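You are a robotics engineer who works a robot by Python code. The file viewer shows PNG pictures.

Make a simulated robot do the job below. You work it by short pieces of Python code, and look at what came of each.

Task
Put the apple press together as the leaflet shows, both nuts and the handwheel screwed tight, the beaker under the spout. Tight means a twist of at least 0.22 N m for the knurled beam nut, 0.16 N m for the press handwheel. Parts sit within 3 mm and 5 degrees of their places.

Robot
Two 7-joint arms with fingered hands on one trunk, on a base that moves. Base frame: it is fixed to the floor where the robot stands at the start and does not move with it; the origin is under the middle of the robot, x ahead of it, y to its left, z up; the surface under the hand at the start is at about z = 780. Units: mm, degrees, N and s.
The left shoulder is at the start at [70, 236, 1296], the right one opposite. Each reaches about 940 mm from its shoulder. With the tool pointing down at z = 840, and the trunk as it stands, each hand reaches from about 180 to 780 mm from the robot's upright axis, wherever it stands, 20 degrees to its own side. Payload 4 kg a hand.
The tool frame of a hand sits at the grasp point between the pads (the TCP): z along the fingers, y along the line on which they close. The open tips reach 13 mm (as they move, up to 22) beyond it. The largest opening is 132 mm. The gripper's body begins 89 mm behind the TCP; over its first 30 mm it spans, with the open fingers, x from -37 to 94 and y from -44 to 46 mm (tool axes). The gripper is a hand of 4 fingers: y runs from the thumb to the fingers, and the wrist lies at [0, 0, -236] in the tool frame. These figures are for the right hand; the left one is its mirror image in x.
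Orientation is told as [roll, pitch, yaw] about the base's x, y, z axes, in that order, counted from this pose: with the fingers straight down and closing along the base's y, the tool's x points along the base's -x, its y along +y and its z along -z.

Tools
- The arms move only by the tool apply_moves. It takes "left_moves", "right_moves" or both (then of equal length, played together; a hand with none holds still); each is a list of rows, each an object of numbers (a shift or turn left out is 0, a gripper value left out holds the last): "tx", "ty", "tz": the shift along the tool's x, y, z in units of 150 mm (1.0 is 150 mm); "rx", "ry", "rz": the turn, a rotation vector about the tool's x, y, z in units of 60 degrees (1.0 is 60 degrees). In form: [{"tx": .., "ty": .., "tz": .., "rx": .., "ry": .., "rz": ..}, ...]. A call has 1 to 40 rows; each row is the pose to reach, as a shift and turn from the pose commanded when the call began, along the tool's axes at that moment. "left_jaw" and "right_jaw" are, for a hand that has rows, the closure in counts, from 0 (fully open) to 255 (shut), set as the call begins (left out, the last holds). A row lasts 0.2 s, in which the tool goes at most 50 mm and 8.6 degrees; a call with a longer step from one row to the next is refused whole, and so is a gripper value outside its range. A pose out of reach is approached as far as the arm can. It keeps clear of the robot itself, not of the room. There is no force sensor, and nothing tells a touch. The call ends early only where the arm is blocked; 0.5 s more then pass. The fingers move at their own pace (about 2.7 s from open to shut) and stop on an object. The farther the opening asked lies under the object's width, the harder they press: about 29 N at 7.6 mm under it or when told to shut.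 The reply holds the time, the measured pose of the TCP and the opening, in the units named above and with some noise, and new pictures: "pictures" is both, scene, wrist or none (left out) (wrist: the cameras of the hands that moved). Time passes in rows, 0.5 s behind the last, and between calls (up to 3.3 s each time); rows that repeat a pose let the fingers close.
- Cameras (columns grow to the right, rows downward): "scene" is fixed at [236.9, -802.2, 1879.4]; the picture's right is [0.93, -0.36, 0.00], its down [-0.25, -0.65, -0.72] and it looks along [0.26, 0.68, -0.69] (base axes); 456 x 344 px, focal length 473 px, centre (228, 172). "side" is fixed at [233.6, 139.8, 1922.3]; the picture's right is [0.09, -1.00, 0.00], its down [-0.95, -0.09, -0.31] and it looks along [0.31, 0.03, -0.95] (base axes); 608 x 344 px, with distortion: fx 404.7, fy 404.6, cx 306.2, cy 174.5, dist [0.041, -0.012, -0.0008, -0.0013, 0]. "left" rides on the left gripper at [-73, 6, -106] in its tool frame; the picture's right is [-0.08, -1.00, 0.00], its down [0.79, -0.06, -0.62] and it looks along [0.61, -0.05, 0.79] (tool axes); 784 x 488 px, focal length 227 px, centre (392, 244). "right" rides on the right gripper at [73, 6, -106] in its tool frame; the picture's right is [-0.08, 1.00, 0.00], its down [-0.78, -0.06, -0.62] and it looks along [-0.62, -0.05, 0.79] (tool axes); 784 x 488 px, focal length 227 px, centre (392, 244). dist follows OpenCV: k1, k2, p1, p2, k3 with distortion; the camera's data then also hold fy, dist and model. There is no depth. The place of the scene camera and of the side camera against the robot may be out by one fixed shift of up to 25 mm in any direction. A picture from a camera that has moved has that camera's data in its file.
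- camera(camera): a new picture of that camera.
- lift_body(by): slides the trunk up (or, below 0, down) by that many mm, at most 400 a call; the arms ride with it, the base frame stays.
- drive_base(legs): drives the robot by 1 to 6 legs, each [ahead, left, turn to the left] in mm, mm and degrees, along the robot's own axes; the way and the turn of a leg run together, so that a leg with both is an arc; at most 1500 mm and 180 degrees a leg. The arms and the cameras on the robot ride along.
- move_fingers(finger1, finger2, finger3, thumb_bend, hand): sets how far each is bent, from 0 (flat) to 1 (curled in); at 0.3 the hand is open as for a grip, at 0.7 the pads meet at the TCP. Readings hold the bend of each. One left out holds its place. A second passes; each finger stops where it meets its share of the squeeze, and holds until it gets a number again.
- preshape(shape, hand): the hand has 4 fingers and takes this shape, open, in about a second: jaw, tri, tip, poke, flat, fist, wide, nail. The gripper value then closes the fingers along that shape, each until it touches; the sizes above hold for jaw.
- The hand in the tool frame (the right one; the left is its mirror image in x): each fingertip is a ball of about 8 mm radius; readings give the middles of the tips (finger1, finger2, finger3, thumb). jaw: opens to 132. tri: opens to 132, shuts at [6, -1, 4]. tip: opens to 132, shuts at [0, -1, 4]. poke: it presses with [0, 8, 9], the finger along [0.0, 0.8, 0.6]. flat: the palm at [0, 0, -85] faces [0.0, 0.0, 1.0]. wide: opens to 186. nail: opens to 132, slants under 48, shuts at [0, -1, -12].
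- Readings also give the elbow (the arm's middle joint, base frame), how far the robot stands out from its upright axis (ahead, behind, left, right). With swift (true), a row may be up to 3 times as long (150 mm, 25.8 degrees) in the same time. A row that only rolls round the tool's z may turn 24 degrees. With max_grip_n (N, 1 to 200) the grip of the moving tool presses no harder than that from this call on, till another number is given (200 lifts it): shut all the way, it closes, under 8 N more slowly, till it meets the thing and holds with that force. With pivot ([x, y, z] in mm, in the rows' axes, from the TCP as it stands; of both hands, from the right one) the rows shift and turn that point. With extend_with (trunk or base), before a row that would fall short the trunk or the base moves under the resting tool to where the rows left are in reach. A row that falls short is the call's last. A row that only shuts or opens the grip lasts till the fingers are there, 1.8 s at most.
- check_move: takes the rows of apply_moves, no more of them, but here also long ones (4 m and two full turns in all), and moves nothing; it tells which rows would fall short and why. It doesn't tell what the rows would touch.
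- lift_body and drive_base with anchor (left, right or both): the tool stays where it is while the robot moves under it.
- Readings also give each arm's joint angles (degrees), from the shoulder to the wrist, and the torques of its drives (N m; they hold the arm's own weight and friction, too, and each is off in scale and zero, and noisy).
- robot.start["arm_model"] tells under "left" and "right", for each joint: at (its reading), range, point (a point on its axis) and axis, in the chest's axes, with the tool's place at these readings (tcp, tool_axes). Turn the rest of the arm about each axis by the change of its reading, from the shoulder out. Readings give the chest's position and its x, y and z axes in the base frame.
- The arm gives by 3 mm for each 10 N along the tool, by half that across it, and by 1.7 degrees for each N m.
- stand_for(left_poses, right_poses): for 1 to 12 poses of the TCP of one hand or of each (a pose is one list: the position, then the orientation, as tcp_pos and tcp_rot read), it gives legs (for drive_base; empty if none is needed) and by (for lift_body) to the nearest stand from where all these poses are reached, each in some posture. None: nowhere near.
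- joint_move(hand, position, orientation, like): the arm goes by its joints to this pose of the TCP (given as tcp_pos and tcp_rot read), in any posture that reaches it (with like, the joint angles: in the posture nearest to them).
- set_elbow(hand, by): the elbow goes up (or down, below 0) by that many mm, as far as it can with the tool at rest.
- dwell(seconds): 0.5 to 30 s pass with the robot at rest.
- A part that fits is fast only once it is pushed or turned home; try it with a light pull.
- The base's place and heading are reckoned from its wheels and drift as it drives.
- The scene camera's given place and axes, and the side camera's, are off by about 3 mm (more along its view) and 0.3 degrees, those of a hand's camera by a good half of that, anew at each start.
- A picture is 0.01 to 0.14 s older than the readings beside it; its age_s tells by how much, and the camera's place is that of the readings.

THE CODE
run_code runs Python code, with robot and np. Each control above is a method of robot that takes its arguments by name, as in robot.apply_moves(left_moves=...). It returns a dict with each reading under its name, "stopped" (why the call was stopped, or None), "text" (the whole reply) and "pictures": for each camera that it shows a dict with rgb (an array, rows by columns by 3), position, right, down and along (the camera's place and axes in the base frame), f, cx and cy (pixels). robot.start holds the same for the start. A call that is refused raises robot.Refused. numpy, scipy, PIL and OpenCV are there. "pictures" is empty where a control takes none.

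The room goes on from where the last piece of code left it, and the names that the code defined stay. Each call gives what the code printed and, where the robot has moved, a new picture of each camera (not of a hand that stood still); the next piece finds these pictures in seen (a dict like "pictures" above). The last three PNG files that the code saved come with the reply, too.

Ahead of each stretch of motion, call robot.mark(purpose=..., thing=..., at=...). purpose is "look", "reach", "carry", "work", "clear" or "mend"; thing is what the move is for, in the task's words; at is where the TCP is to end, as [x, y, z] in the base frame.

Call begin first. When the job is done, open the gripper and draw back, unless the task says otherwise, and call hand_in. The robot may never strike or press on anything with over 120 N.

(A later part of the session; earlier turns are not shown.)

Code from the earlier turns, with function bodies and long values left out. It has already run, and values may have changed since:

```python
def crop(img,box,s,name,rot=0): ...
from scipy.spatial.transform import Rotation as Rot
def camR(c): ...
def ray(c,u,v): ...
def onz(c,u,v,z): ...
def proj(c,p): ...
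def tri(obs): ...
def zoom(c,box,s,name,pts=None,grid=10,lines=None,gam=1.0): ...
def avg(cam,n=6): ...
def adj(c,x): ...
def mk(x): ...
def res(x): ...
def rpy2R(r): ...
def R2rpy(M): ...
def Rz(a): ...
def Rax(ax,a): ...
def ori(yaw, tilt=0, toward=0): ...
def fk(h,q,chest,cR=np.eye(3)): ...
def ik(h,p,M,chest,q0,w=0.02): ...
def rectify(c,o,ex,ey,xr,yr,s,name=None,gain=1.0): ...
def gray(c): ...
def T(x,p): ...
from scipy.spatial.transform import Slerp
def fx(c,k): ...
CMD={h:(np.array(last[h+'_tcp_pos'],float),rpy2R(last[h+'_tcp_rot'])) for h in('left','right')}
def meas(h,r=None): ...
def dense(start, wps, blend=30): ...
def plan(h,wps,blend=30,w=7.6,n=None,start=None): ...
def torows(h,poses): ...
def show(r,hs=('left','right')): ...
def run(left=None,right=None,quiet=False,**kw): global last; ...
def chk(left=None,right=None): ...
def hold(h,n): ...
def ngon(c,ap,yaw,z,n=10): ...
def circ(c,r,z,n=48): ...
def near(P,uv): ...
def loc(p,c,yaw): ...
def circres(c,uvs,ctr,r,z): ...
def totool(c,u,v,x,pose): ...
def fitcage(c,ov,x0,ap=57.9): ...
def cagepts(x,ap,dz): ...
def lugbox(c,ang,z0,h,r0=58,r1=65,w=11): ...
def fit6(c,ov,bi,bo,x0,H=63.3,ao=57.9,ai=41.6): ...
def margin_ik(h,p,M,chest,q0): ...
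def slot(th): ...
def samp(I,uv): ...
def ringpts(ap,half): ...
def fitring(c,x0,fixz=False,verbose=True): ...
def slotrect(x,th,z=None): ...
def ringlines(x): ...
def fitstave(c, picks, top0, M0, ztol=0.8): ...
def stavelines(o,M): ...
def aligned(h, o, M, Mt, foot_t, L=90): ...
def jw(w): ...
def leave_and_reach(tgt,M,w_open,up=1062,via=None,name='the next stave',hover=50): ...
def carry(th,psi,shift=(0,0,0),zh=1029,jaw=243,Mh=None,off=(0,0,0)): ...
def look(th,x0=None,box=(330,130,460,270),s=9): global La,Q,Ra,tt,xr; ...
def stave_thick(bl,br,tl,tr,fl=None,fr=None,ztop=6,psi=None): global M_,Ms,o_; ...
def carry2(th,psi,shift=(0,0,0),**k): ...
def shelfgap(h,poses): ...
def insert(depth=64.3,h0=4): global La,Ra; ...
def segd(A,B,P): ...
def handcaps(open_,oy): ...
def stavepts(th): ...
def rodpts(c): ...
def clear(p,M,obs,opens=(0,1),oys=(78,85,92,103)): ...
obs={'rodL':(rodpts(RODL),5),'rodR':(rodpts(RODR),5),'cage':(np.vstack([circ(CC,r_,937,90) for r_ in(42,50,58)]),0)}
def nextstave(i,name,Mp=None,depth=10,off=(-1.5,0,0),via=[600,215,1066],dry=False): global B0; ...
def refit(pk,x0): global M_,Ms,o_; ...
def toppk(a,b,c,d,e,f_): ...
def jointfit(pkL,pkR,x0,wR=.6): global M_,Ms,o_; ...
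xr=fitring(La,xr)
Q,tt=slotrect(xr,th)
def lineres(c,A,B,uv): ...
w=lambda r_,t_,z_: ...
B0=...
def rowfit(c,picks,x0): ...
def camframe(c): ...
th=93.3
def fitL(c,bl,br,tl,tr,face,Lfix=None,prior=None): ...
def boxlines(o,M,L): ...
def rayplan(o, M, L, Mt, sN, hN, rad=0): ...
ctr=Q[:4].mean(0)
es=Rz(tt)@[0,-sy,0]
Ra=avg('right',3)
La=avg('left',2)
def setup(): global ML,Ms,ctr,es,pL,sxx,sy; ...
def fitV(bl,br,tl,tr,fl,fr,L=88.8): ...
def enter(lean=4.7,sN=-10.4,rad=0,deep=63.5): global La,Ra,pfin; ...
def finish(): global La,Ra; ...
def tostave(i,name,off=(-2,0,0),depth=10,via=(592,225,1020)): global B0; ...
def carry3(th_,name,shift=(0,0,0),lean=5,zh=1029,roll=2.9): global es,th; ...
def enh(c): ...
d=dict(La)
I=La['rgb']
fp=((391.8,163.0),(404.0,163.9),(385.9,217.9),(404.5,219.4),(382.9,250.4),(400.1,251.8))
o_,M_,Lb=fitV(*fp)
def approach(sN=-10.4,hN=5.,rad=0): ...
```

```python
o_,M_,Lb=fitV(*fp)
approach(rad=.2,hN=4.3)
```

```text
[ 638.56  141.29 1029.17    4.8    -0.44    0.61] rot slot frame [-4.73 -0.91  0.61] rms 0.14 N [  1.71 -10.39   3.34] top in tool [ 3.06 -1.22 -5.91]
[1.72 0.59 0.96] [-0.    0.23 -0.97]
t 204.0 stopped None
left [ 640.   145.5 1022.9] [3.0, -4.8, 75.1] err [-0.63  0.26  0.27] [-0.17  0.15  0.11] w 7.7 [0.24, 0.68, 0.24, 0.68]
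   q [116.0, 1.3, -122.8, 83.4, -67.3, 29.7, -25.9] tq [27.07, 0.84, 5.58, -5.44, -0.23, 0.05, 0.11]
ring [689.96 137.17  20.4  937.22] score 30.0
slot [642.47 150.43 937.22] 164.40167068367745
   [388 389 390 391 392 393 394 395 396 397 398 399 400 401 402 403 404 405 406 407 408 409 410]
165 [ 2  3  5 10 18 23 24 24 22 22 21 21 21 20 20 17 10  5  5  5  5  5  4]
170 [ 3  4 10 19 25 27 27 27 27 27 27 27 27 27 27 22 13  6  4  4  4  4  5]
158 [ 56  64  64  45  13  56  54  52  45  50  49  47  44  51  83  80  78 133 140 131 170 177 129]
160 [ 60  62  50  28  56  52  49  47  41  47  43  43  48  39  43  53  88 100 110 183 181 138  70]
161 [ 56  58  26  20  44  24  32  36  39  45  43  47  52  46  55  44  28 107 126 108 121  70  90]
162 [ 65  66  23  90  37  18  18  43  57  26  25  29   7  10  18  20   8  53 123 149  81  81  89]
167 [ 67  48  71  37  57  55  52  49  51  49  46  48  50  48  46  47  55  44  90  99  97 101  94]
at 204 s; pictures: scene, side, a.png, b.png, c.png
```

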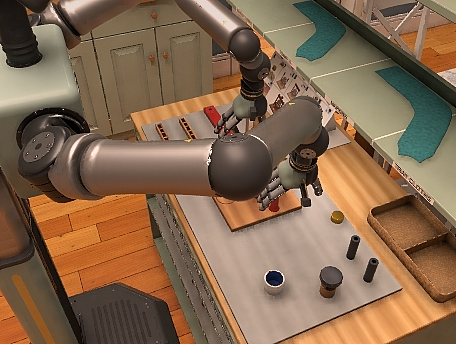

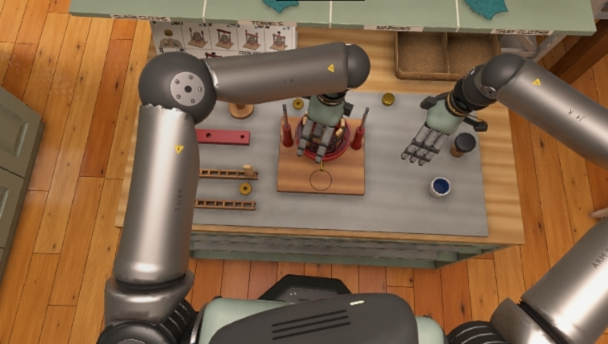

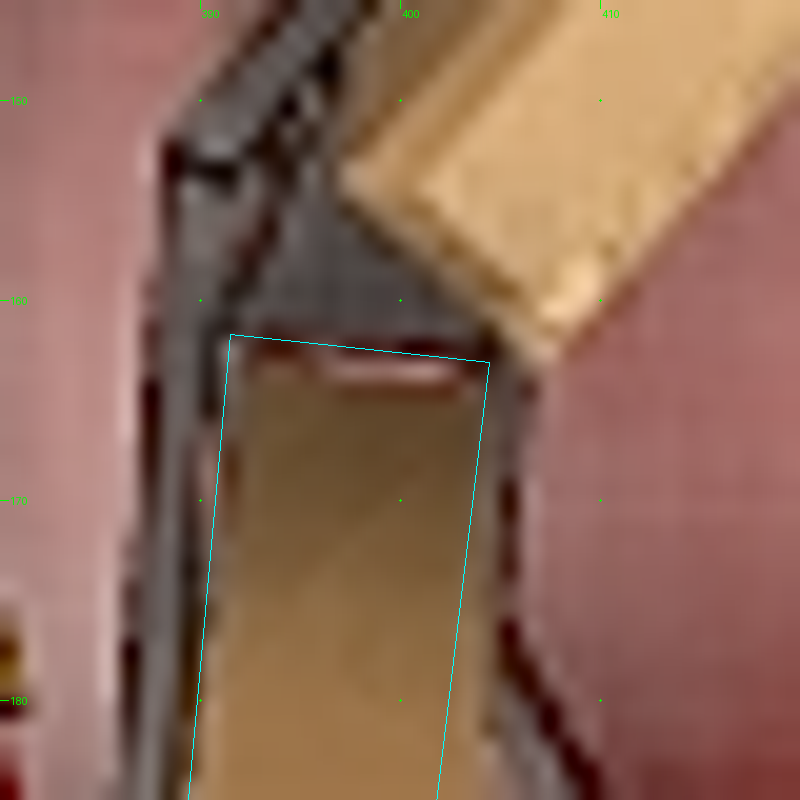

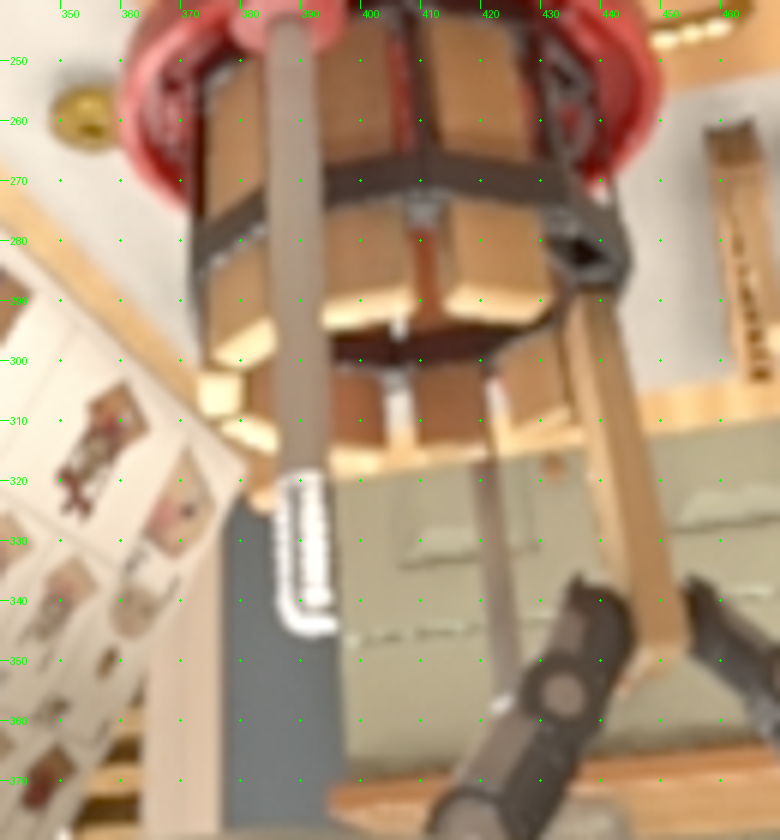

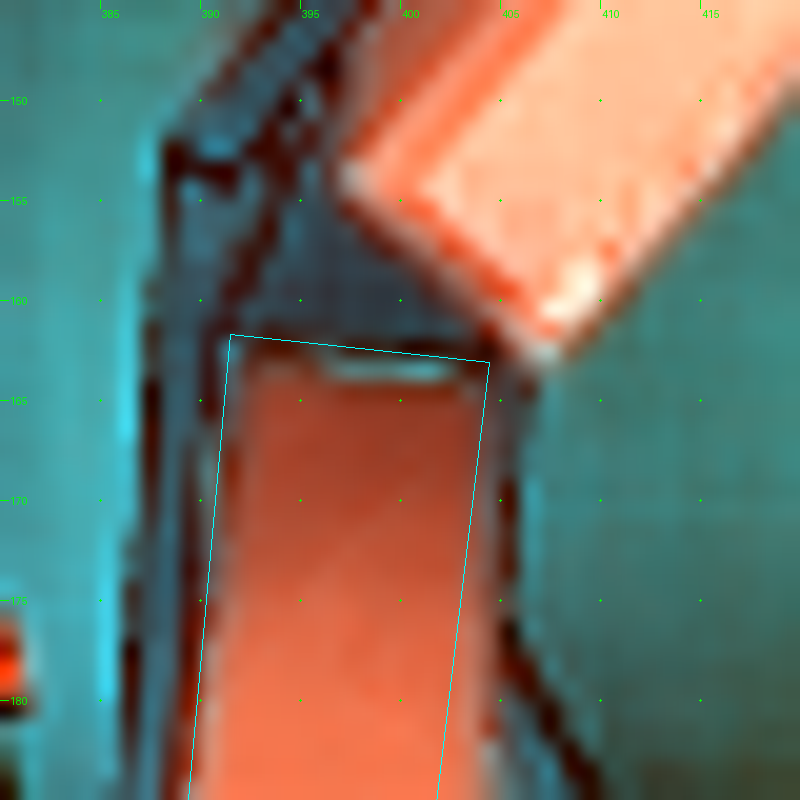

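```python
o_,M_,Lb=fitV(*fp)
def enter(lean=4.7,sN=-10.4,rad=0,deep=63.5):
    global La,Ra,pfin
    Mt=M_
    pa,Ma,u=rayplan(o_,M_,Lb,Mt,sN,3.0,rad=rad)
    pb,Mb,u=rayplan(o_,M_,Lb,Mt,sN,-1.5,rad=rad)
    Mt2=Rax(np.cross([0,0,1],es),lean*.65)@Rz(tt)
    pc,Mc=aligned('left',o_,M_,Mt2,ctr+.2*es+Rz(tt)@[rad,0,-7],L=Lb)
    pd,Md=aligned('left',o_,M_,Rz(tt),ctr+Rz(tt)@[rad,0,-18],L=Lb)
    print(pa-CMD['left'][0],pb-pa,pc-pb,pd-pc)
    r=run([(pa,Ma),((pa+pb)/2,Ma),(pb,Mb),((pb+pc)/2,Slerp([0,1],Rot.from_matrix([Mb,Mc]))(.5).as_matrix()),(pc,Mc)])
    pfin=(pd,Md,deep-18)
    La=avg('left',3);Ra=avg('right',3)
    zoom(La,(365,145,425,265),8,'a.png',grid=10,gam=.7);zoom(Ra,(380,270,470,380),8,'b.png',grid=10,gam=.8);print(r['left_fingertips'])
enter(rad=.4)
```

```text
[ 642.15  144.33 1030.36    4.79   -0.47    0.26] rot slot frame [-4.74 -0.83  0.26] rms 0.14 N [  0.02 -12.33   5.56] top in tool [-0.05 -1.99 -7.59]
[-0.7  -1.06 -2.56] [-0.27 -1.04 -4.5 ] [-0.36  3.33 -4.45] [  1.22   4.37 -10.88]
t 205.4 stopped None
left [ 639.7  146.4 1011.7] [2.2, -3.2, 74.7] err [ 0.41 -0.07  0.58] [-0.08  0.14 -0.07] w 7.7 [0.24, 0.68, 0.24, 0.68]
   q [114.7, 3.5, -122.4, 85.3, -65.3, 27.5, -25.5] tq [26.57, 0.95, 5.73, -4.46, 0.13, -0.03, 0.08]
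[[-22.8, 81.2, 1.8], [0.1, 10.9, 5.5], [22.8, 80.4, 2.7], [0.0, -11.7, 3.2]]
at 205 s; pictures: scene, left, side, a.png, b.png
```

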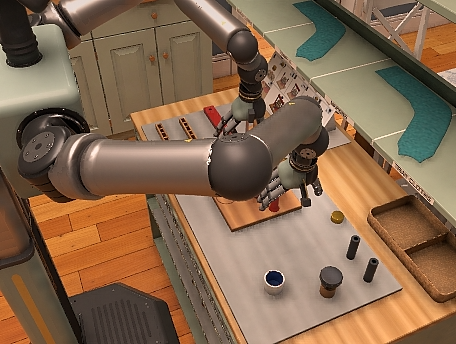

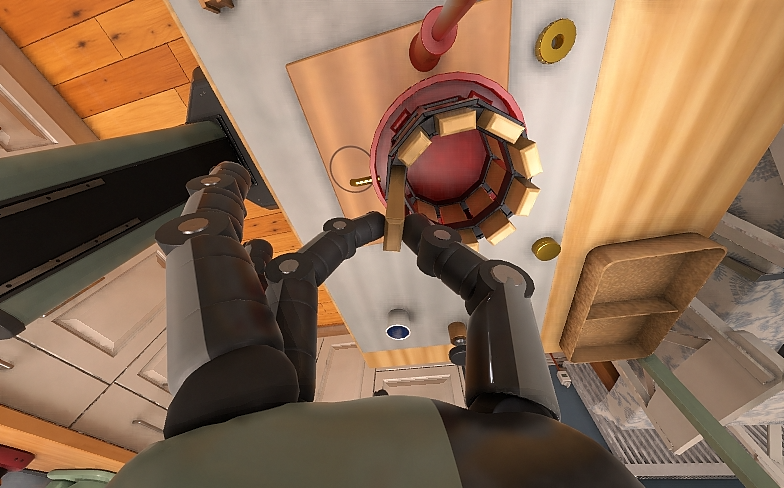

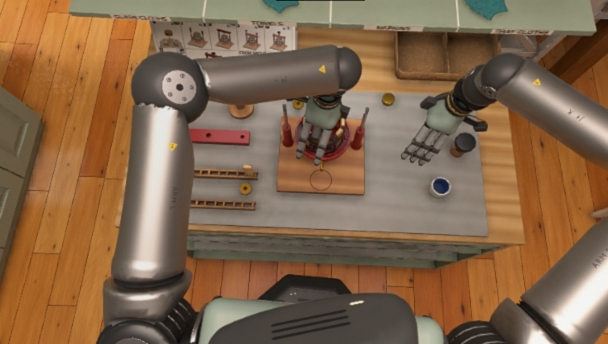

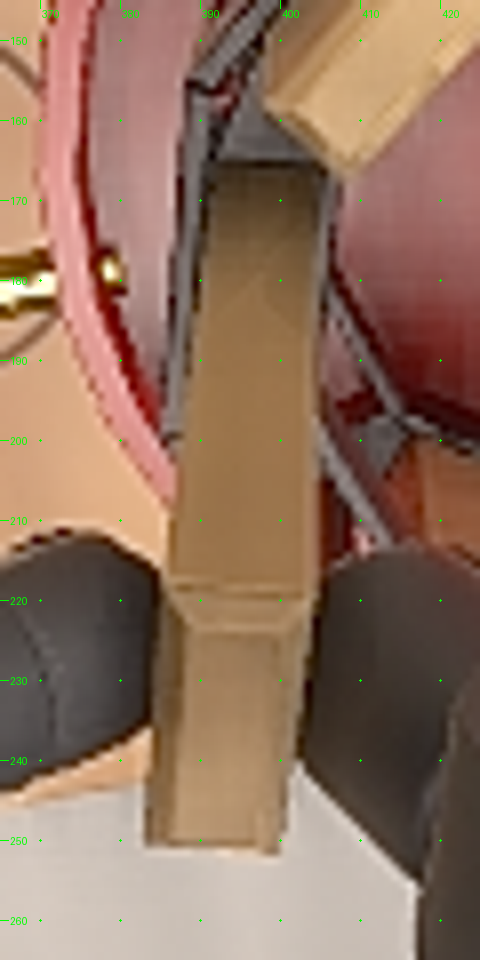

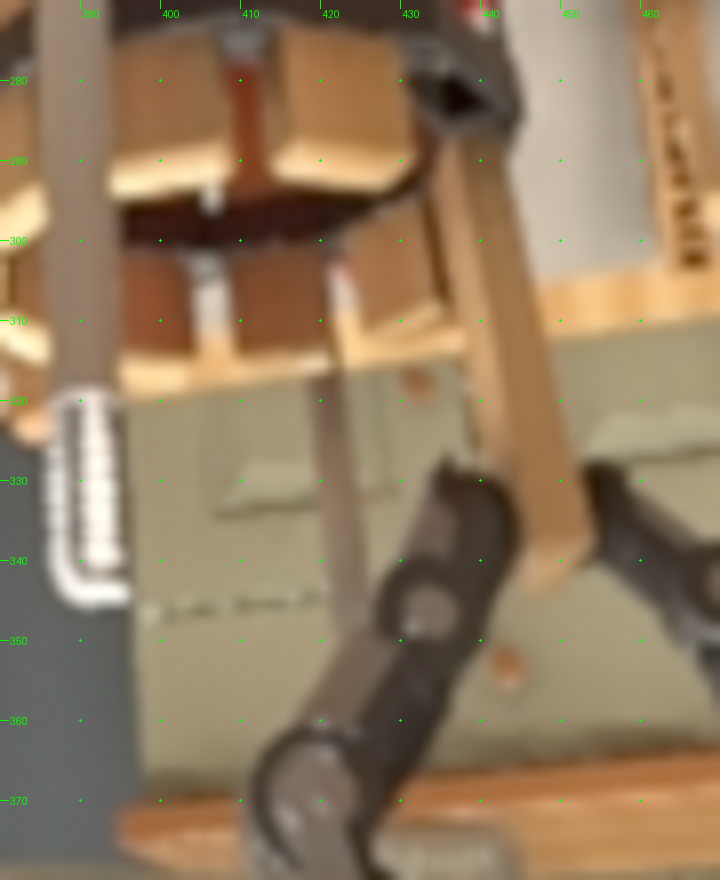

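```python
finish()
```

```text
t 207.0 stopped None
left [641.2 151.4 955.1] [2.2, -0.2, 74.9] err [ 0.69  0.57 -0.14] [-0.03  0.1   0.13] w 7.8 [0.24, 0.68, 0.24, 0.68]
   q [108.4, 5.5, -123.8, 84.7, -60.7, 22.8, -26.3] tq [27.19, -0.15, 5.88, -4.16, 0.2, -0.06, 0.13]
[[-22.8, 81.2, 1.8], [0.1, 10.9, 5.5], [22.8, 80.4, 2.7], [0.0, -11.7, 3.2]]
at 207 s; pictures: scene, left, side, c.png, b.png
```

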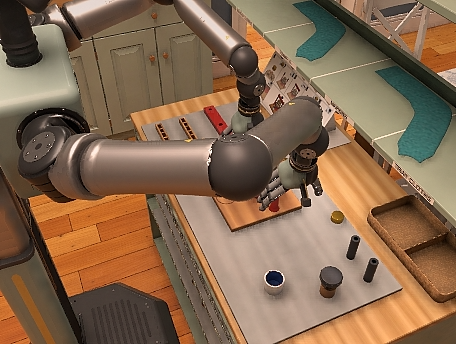

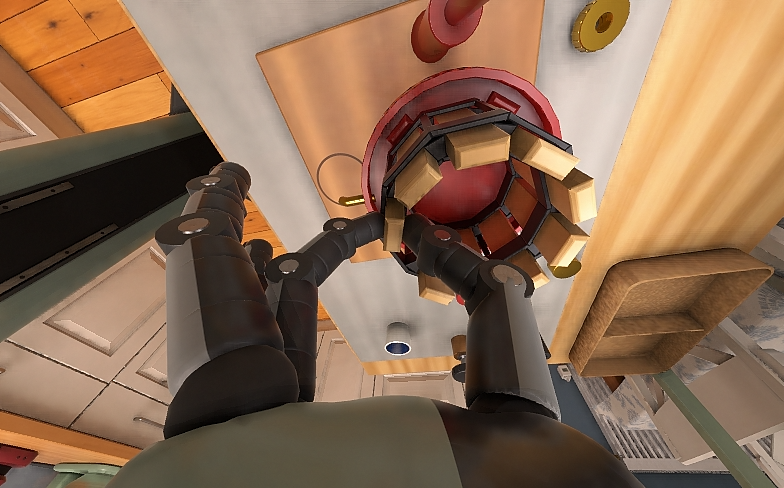

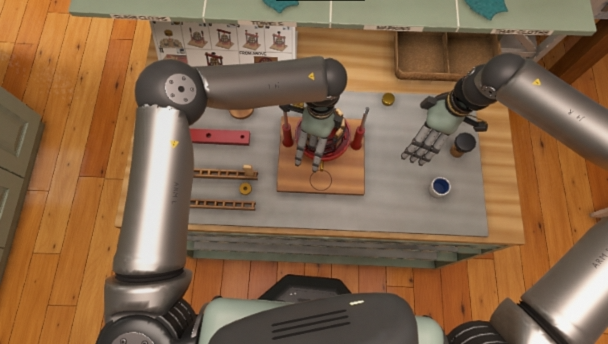

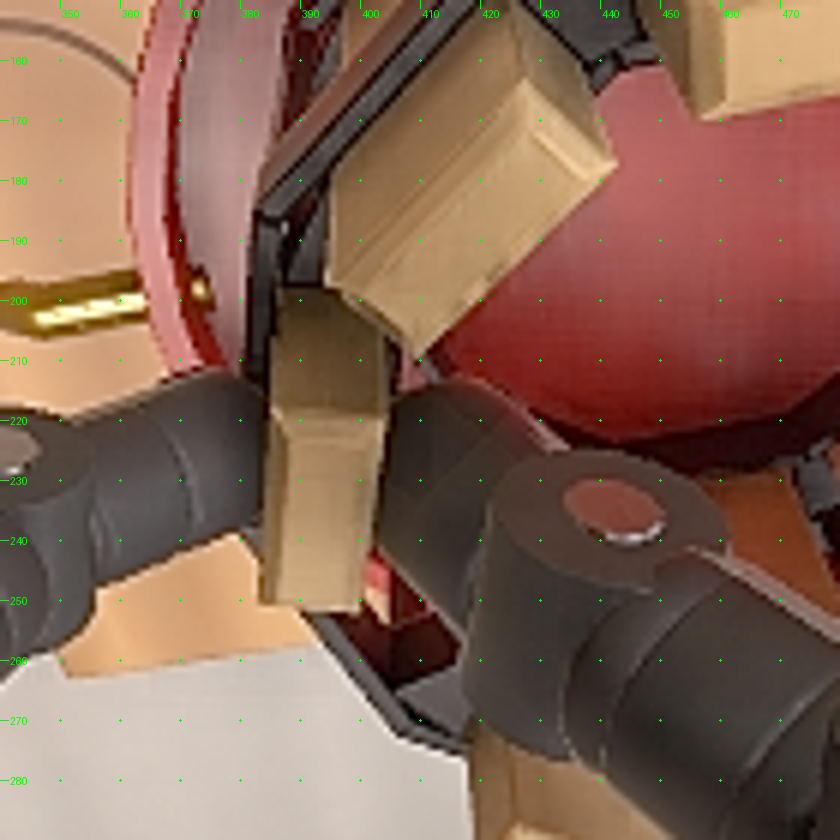

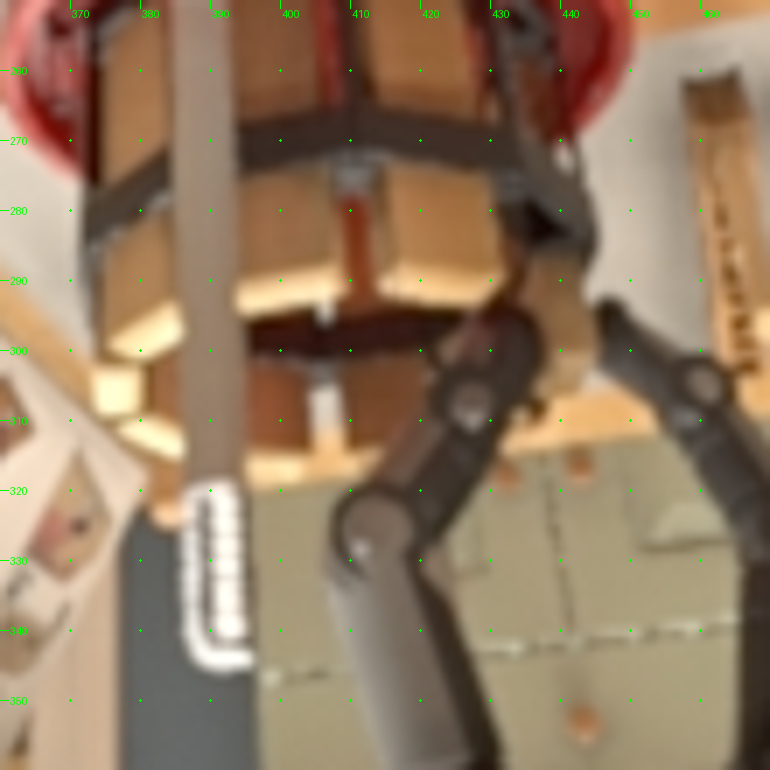

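```python
obs['s165']=(stavepts(165),0)
tostave(4,'tenth stave',off=(-2.3,-.3,0),via=(592,215,1010))
```

```text
16 126.0 every row is in reach
 {'rodL': 27.7, 'rodR': 83.8, 'cage': 45.5, 's-87': 57.2, 's-51': 69.1, 's-15': 72.7, 's21': 69.7, 's57': 58.1, 's237': 41.6, 's93': 42.2, 's129': 26.7, 's165': 22.0}
t 212.2 stopped None
left [572.1 333.4 876.2] [0.2, -0.1, 92.5] err [-0.6  0.3 -0.8] [ 0.09  0.2  -0.2 ] w 25.0 [0.02, 0.63, 0.02, 0.62]
   q [100.6, 37.2, -124.9, 107.6, -60.5, -0.3, -19.7] tq [23.38, -2.8, 6.14, -1.64, -0.03, -0.02, 0.17]
at 212 s; pictures: scene, left, side, a.png, b.png
```

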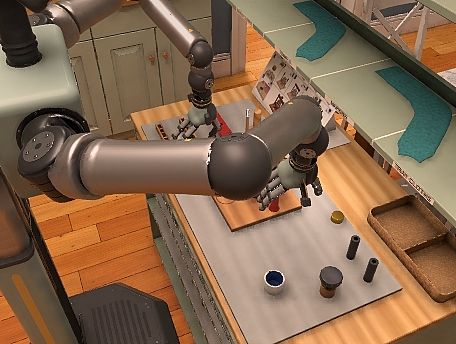

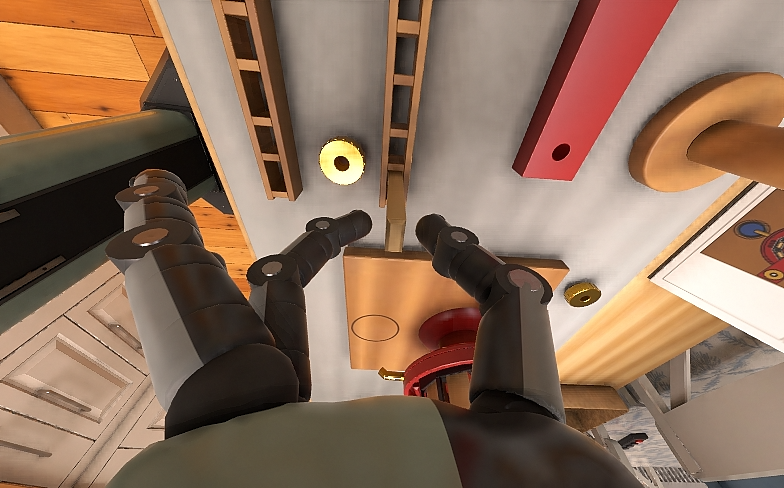

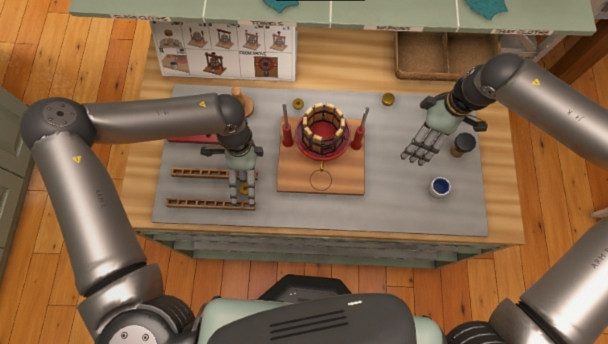

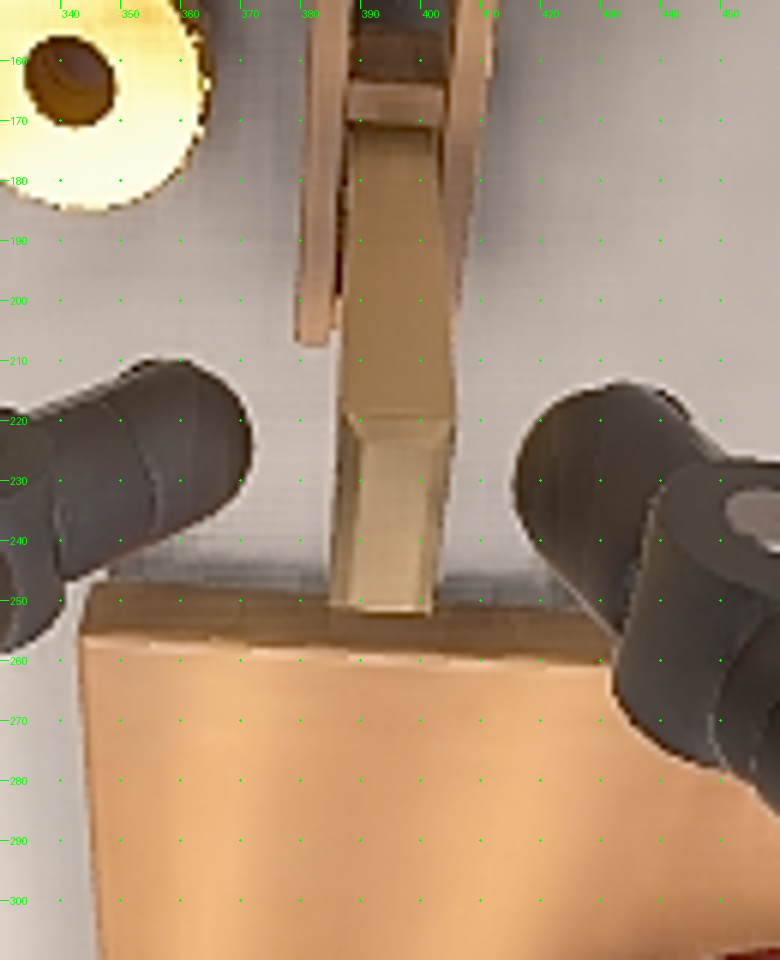

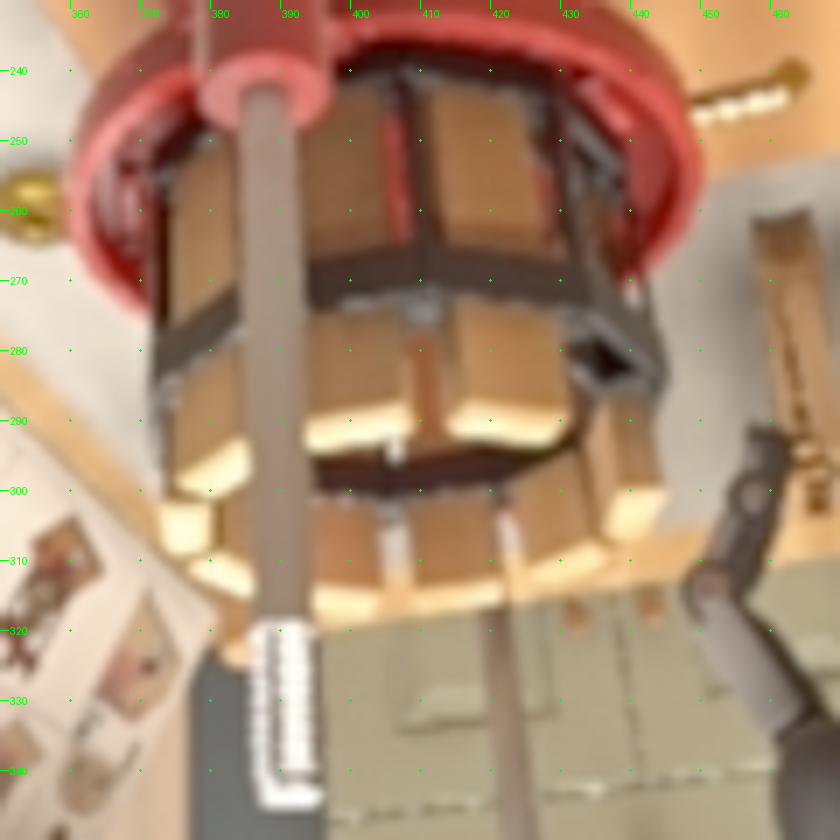

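```python
Bst4=B0
carry3(201,'tenth stave',shift=(.8,-.4,0),zh=1027,roll=2.5)
d=dict(La);d['rgb']=enh(La);zoom(d,(380,145,420,185),20,'b.png',grid=5,lines=[Q])
def prof():
    I=La['rgb'];print('  ',np.arange(388,411))
    for v in (162,163,164,165,170): print(v,(I[v,388:411,1]-I[v,388:411,2]).round().astype(int))
    for v in (158,160,161,162,167): print(v,I[v,388:411].mean(1).round().astype(int))
prof()
```

```text
15 115.3 every row is in reach
 [ 643.16  112.75 1027.  ] 53.7
grip 8.7 [[-23.4, 91.7, -4.0], [0.6, 10.3, 4.5], [23.0, 92.3, -3.6], [0.2, -11.6, 3.2]]
t 218.0 stopped None
left [ 644.5  112.6 1025.9] [2.4, -5.0, 110.9] err [ 1.34 -0.15 -1.1 ] [ 0.04 -0.09 -0.11] w 8.0 [0.27, 0.69, 0.26, 0.67]
   q [114.5, -3.2, -122.2, 75.8, -68.2, 34.7, 7.6] tq [28.21, 2.32, 5.67, -4.9, 0.04, -0.14, 0.15]
[[-22.7, 77.5, 2.7], [0.1, 10.6, 5.2], [23.5, 77.7, 3.3], [0.2, -11.6, 3.2]]
ring [689.65 136.97  20.56 938.03] score 33.8
slot [643.49 119.66 938.03] 200.5591930940872
   [388 389 390 391 392 393 394 395 396 397 398 399 400 401 402 403 404 405 406 407 408 409 410]
162 [ 2  2  2  5 10 14 14 14 13 11 10 10  9  9  9  9  8  6  4  2  2  3  3]
163 [ 2  1  3  7 17 23 26 25 24 22 20 19 18 18 17 16 13  9  5  3  2  2  3]
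164 [ 3  2  3  9 21 29 32 31 30 28 27 25 25 25 24 23 19 12  5  2  2  3  3]
165 [ 2  2  3 10 22 30 33 32 31 30 29 29 28 29 29 28 23 13  6  3  3  2  3]
170 [ 5  4  9 19 29 34 36 36 35 35 36 37 36 35 35 33 25 13  4  2  3  4  4]
158 [ 28  29  79  68  77  35  48  33  28  17  17  21  13  19  25  28  35  50  27  66  55  55 222]
160 [32 51 72 68 68 21 58 49 52 49 49 52 52 48 40 48 50 65 45 67 60 49 49]
161 [38 39 74 70 60 23 52 45 49 48 47 51 51 46 38 56 54 59 53 68 61 55 58]
162 [40 36 71 63 68 62 53 54 58 37 39 44 46 39 36 37 61 59 49 66 51 56 63]
167 [116  36  59  46  87  82  79  78  78  78  77  77  75  84  80  82  92  30  55  51  44  63  62]
at 218 s; pictures: scene, left, side, a.png, c.png, b.png
```

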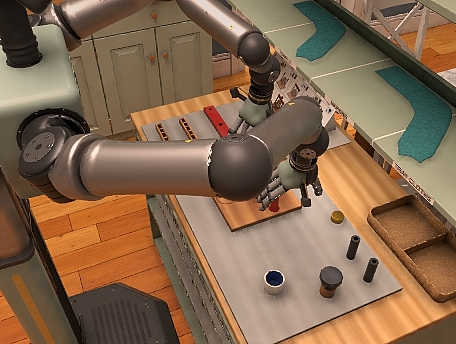

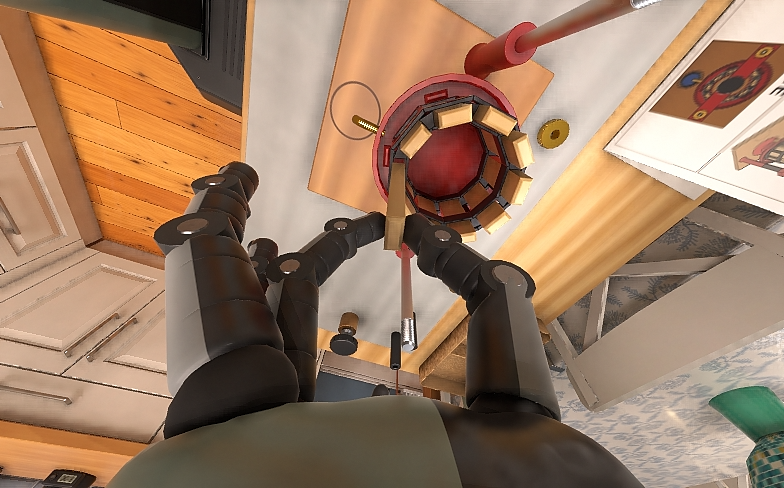

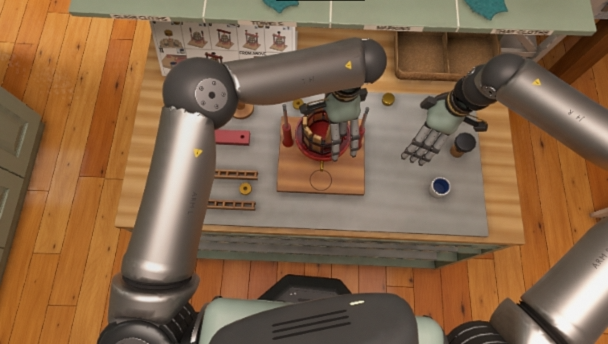

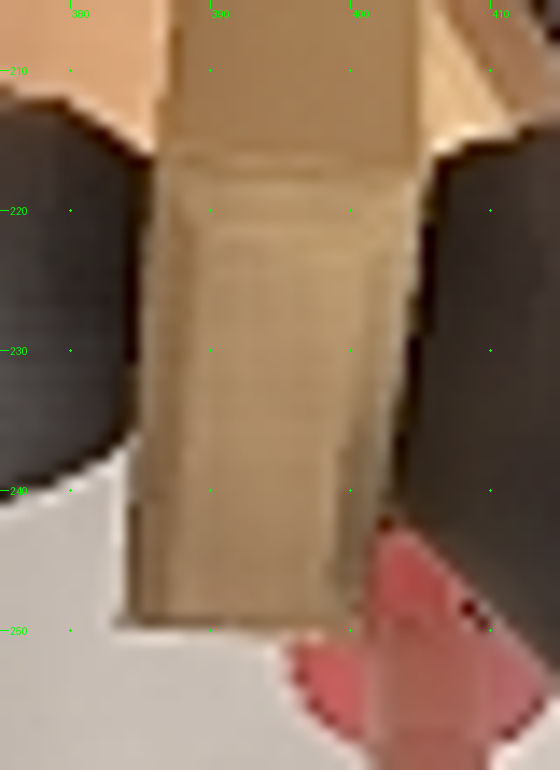

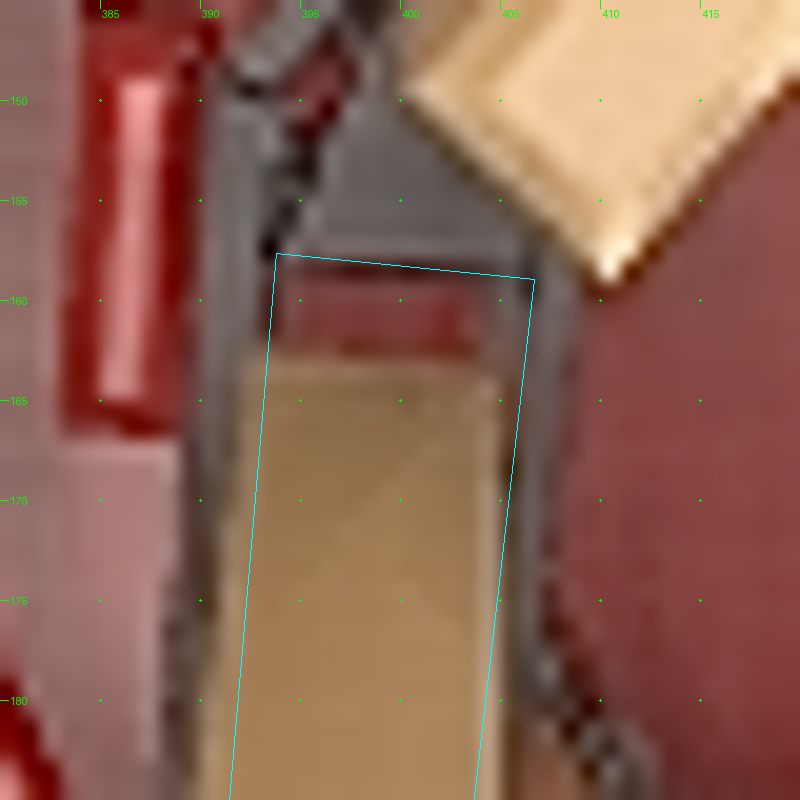

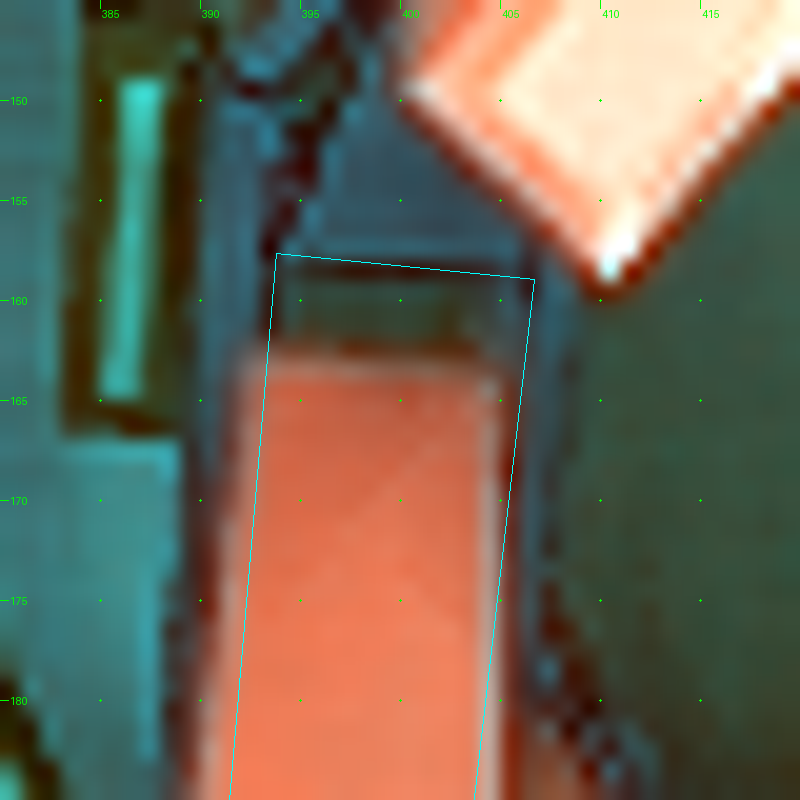

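```python
fp=((392.0,162.3),(404.6,163.2),(386.2,216.4),(405.1,217.9),(383.2,249.4),(400.8,250.8))
o_,M_,Lb=fitV(*fp)
approach(rad=.35,hN=4.5)
```

```text
[ 645.25  111.97 1034.37    4.13    1.81   -0.03] rot slot frame [-4.51 -0.25 -0.03] rms 0.16 N [  1.42 -10.13   8.68] top in tool [ 0.11 -0.12 -8.53]
[ 0.49  1.61 -4.18] [-0.01  0.23 -0.97]
t 218.5 stopped None
left [ 642.7  113.9 1022.6] [2.4, -5.0, 110.9] err [-0.95 -0.45 -0.22] [ 0.04 -0.09 -0.11] w 8.0 [0.27, 0.69, 0.26, 0.67]
   q [114.2, -2.8, -122.3, 76.3, -68.0, 34.1, 7.8] tq [27.82, 1.45, 4.72, -5.25, 0.0, 0.06, 0.04]
ring [690.14 137.75  21.43 938.13] score 27.8
slot [644.25 119.74 938.13] 201.42521052303925
   [388 389 390 391 392 393 394 395 396 397 398 399 400 401 402 403 404 405 406 407 408 409 410]
165 [ 3  2  4  9 19 25 27 27 26 25 24 24 24 24 24 23 19 12  5  3  3  3  3]
170 [ 3  4  7 17 27 31 31 30 30 30 30 30 30 31 31 30 24 12  4  3  3  4  3]
158 [ 33  38  62  56  53  28  15  52  46  43  44  44  44  37  34  32  19 117 139 103 120 171 176]
160 [ 42  45  61  57  40  11  59  51  47  47  47  44  40  47  45  47  44  44  13  80 120  97 195]
161 [ 43  45  61  61  31   3  30  12  17  20  25  30  36  55  56  52  52  50  28  38  74 110 216]
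162 [ 42  52  59  55  42  55  45  43  47  23  28  32  28  19   4  31   5   8  47  48  39  90 184]
167 [48 57 56 45 76 69 69 67 67 64 63 64 64 65 65 67 82 32 54 53 41 61 59]
at 219 s; pictures: scene, left, side, a.png, b.png, c.png
```

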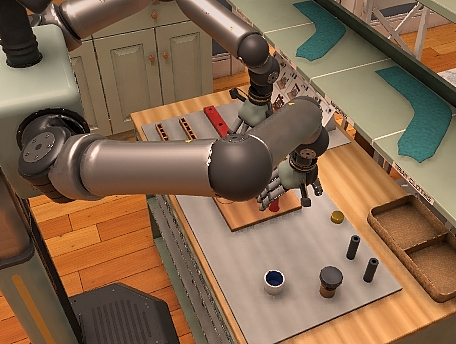

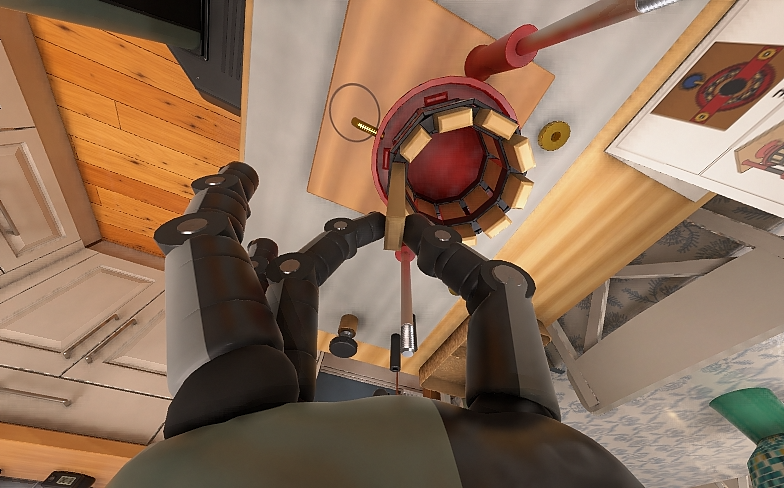

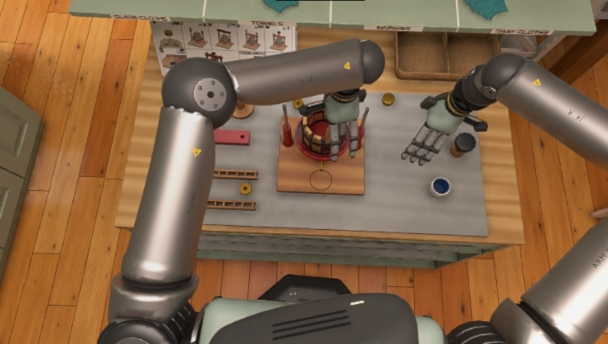

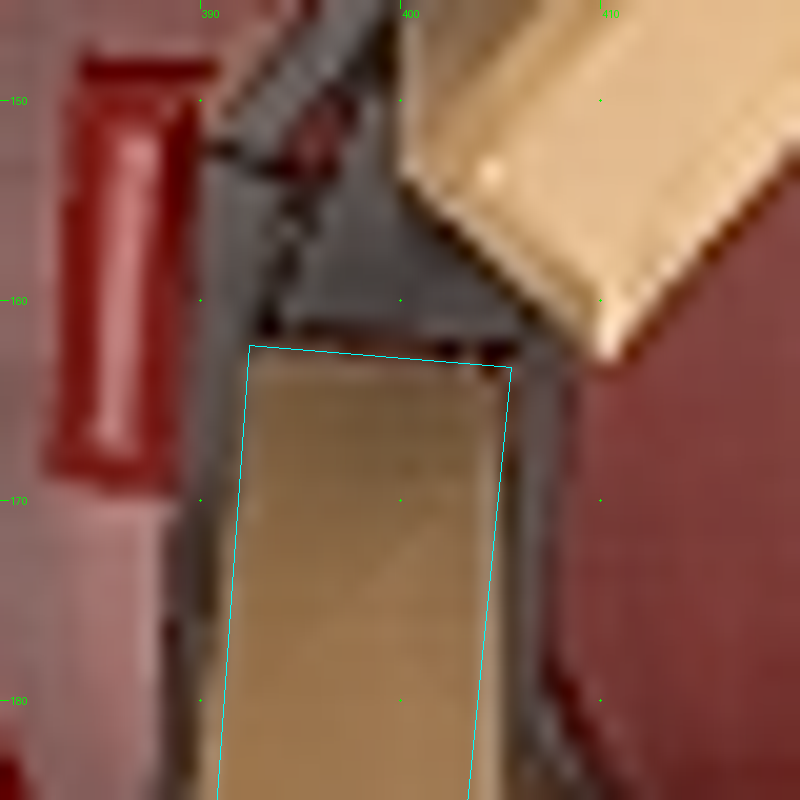

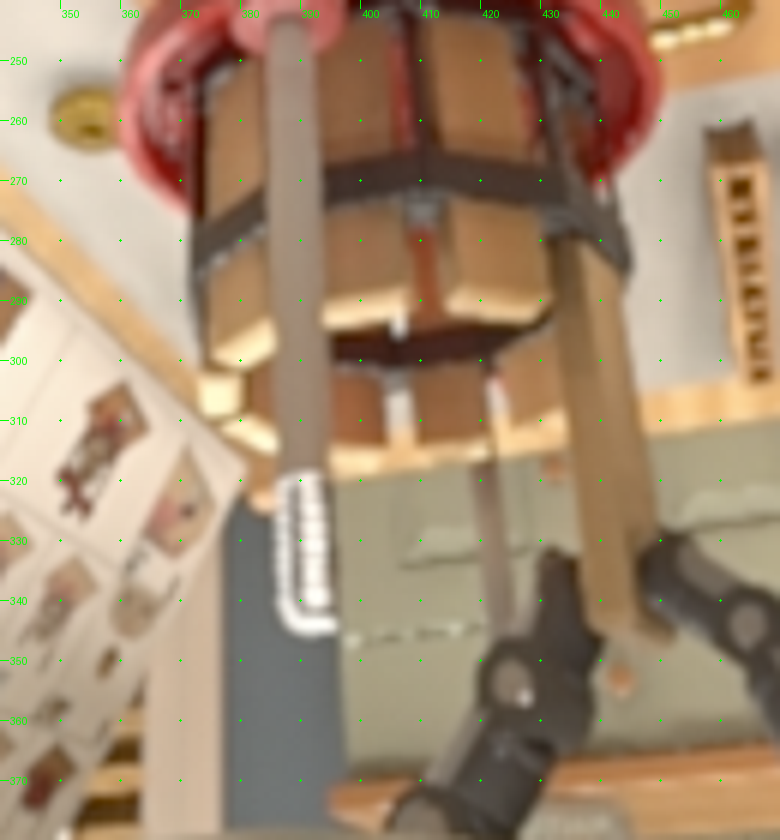

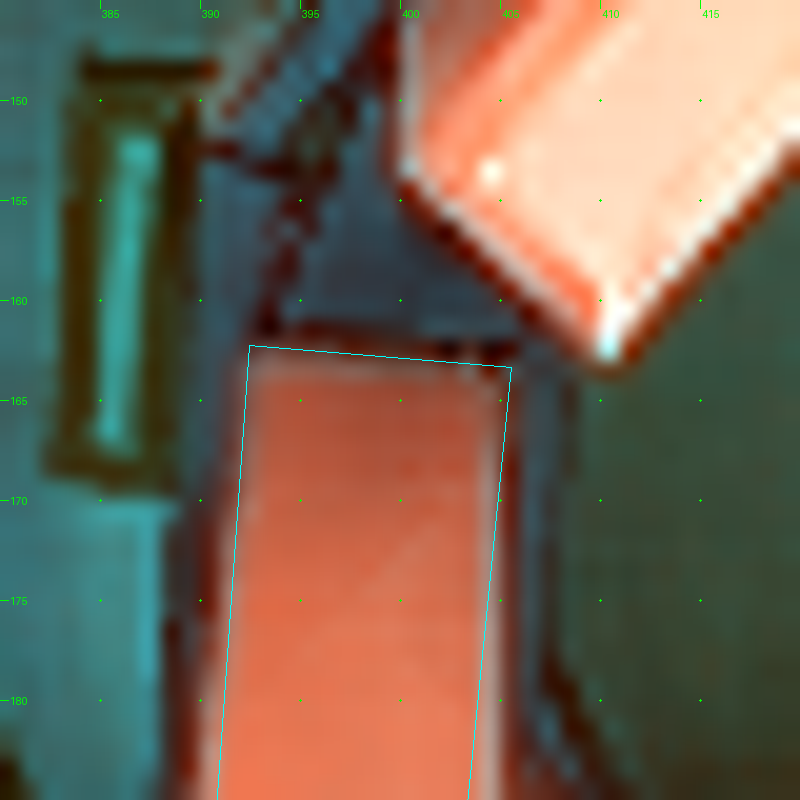

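```python
o_,M_,Lb=fitV(*fp)
ctr=ctr-0.9*es;Q=Q-0.9*es
enter(rad=.1,lean=4.5)
```

```text
[ 645.6   114.72 1029.67    4.13    1.81   -0.82] rot slot frame [-4.5  -0.17 -0.82] rms 0.16 N [  0.64 -12.77   3.88] top in tool [-0.35 -2.7  -7.18]
[ 0.76 -0.52 -0.88] [ 0.42 -0.97 -4.5 ] [-1.12  2.7  -4.49] [ -1.6    4.07 -10.88]
t 220.0 stopped None
left [ 645.6  115.8 1013.7] [2.5, -3.4, 111.8] err [1.88 0.24 0.75] [-0.09  0.17 -0.02] w 6.8 [0.17, 0.68, 0.17, 0.67]
   q [113.1, -0.8, -121.5, 78.0, -66.5, 31.7, 9.5] tq [26.84, 1.01, 5.73, -5.59, 0.17, 0.03, 0.05]
[[-23.2, 87.9, -0.9], [0.2, 10.9, 4.8], [23.1, 87.8, -1.2], [0.1, -13.4, 3.2]]
at 220 s; pictures: scene, left, side, a.png, b.png
```

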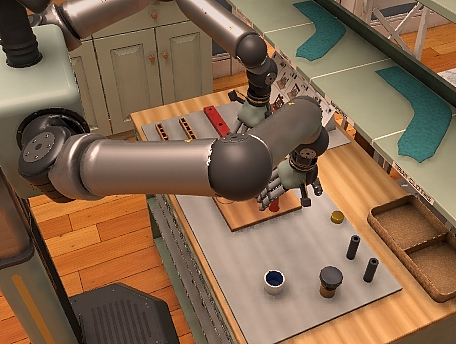

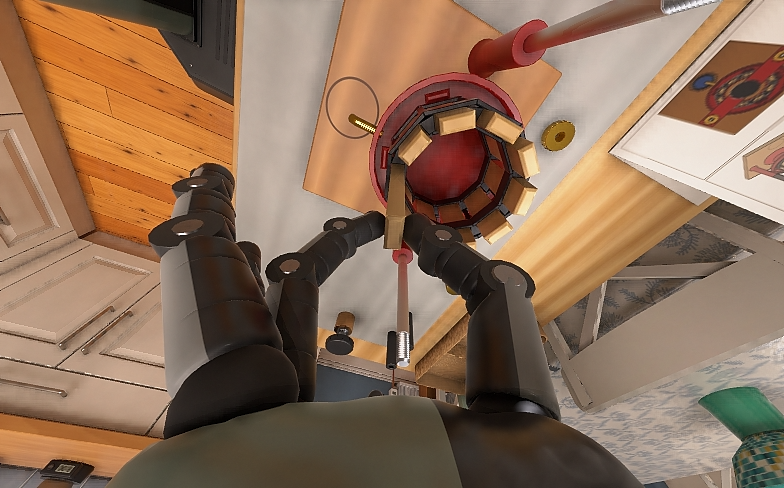

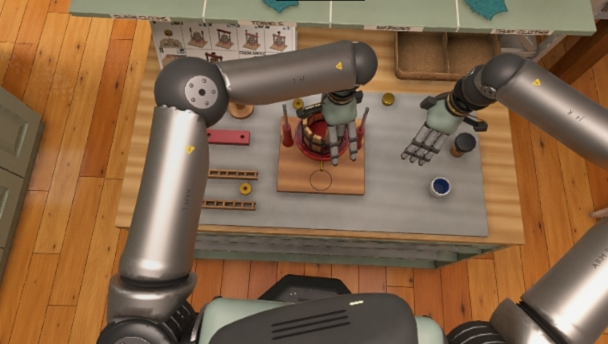

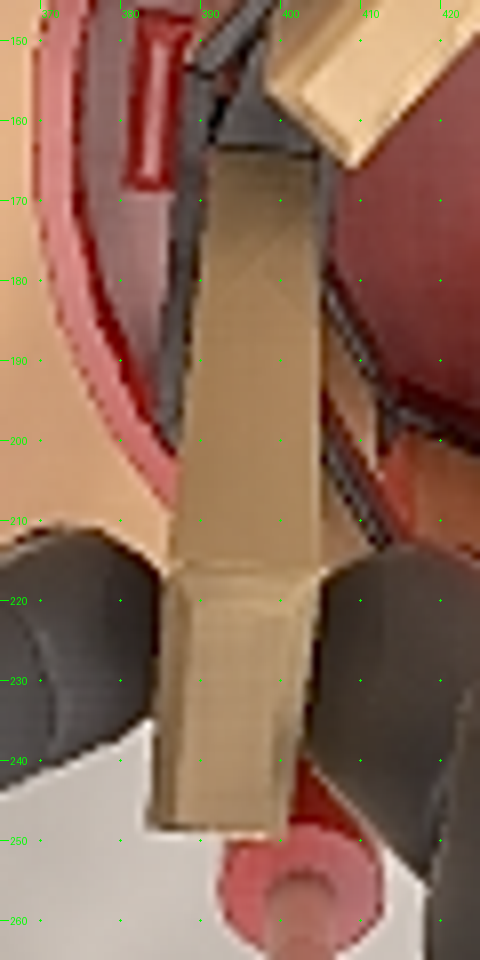

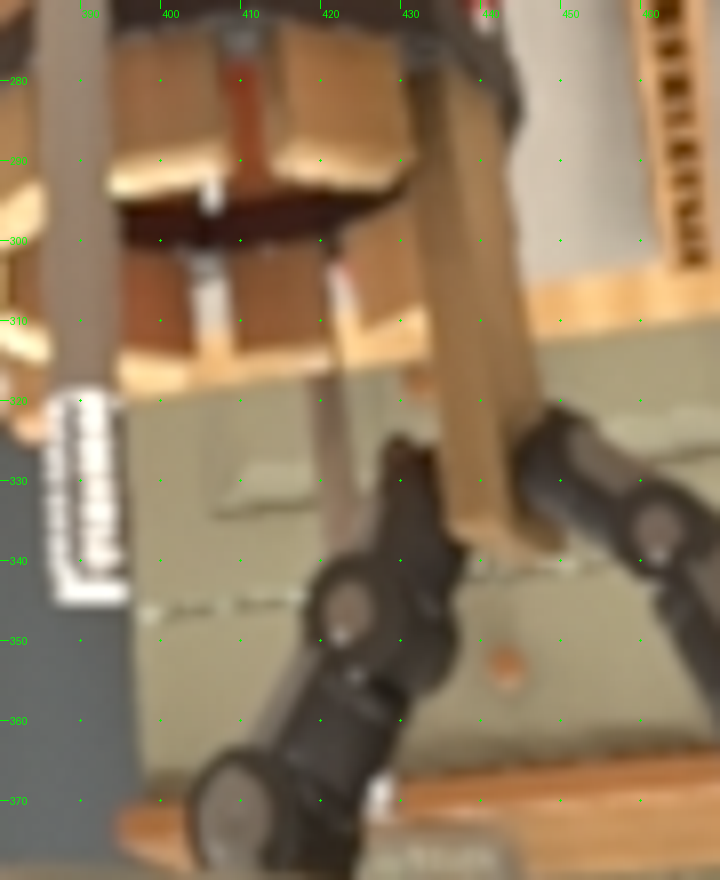

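```python
finish()
```

```text
t 221.7 stopped None
left [642.9 120.3 957.3] [2.3, -0.8, 111.7] err [0.78 0.67 0.23] [ 0.29  0.09 -0.13] w 7.5 [0.17, 0.68, 0.17, 0.67]
   q [107.1, 2.0, -122.0, 80.6, -61.7, 23.9, 10.9] tq [27.76, 0.21, 5.71, -4.11, 0.24, -0.1, 0.17]
[[-23.1, 87.1, -0.9], [0.2, 10.9, 4.8], [22.4, 87.4, -0.9], [0.1, -13.4, 3.2]]
at 222 s; pictures: scene, left, side, c.png, b.png
```

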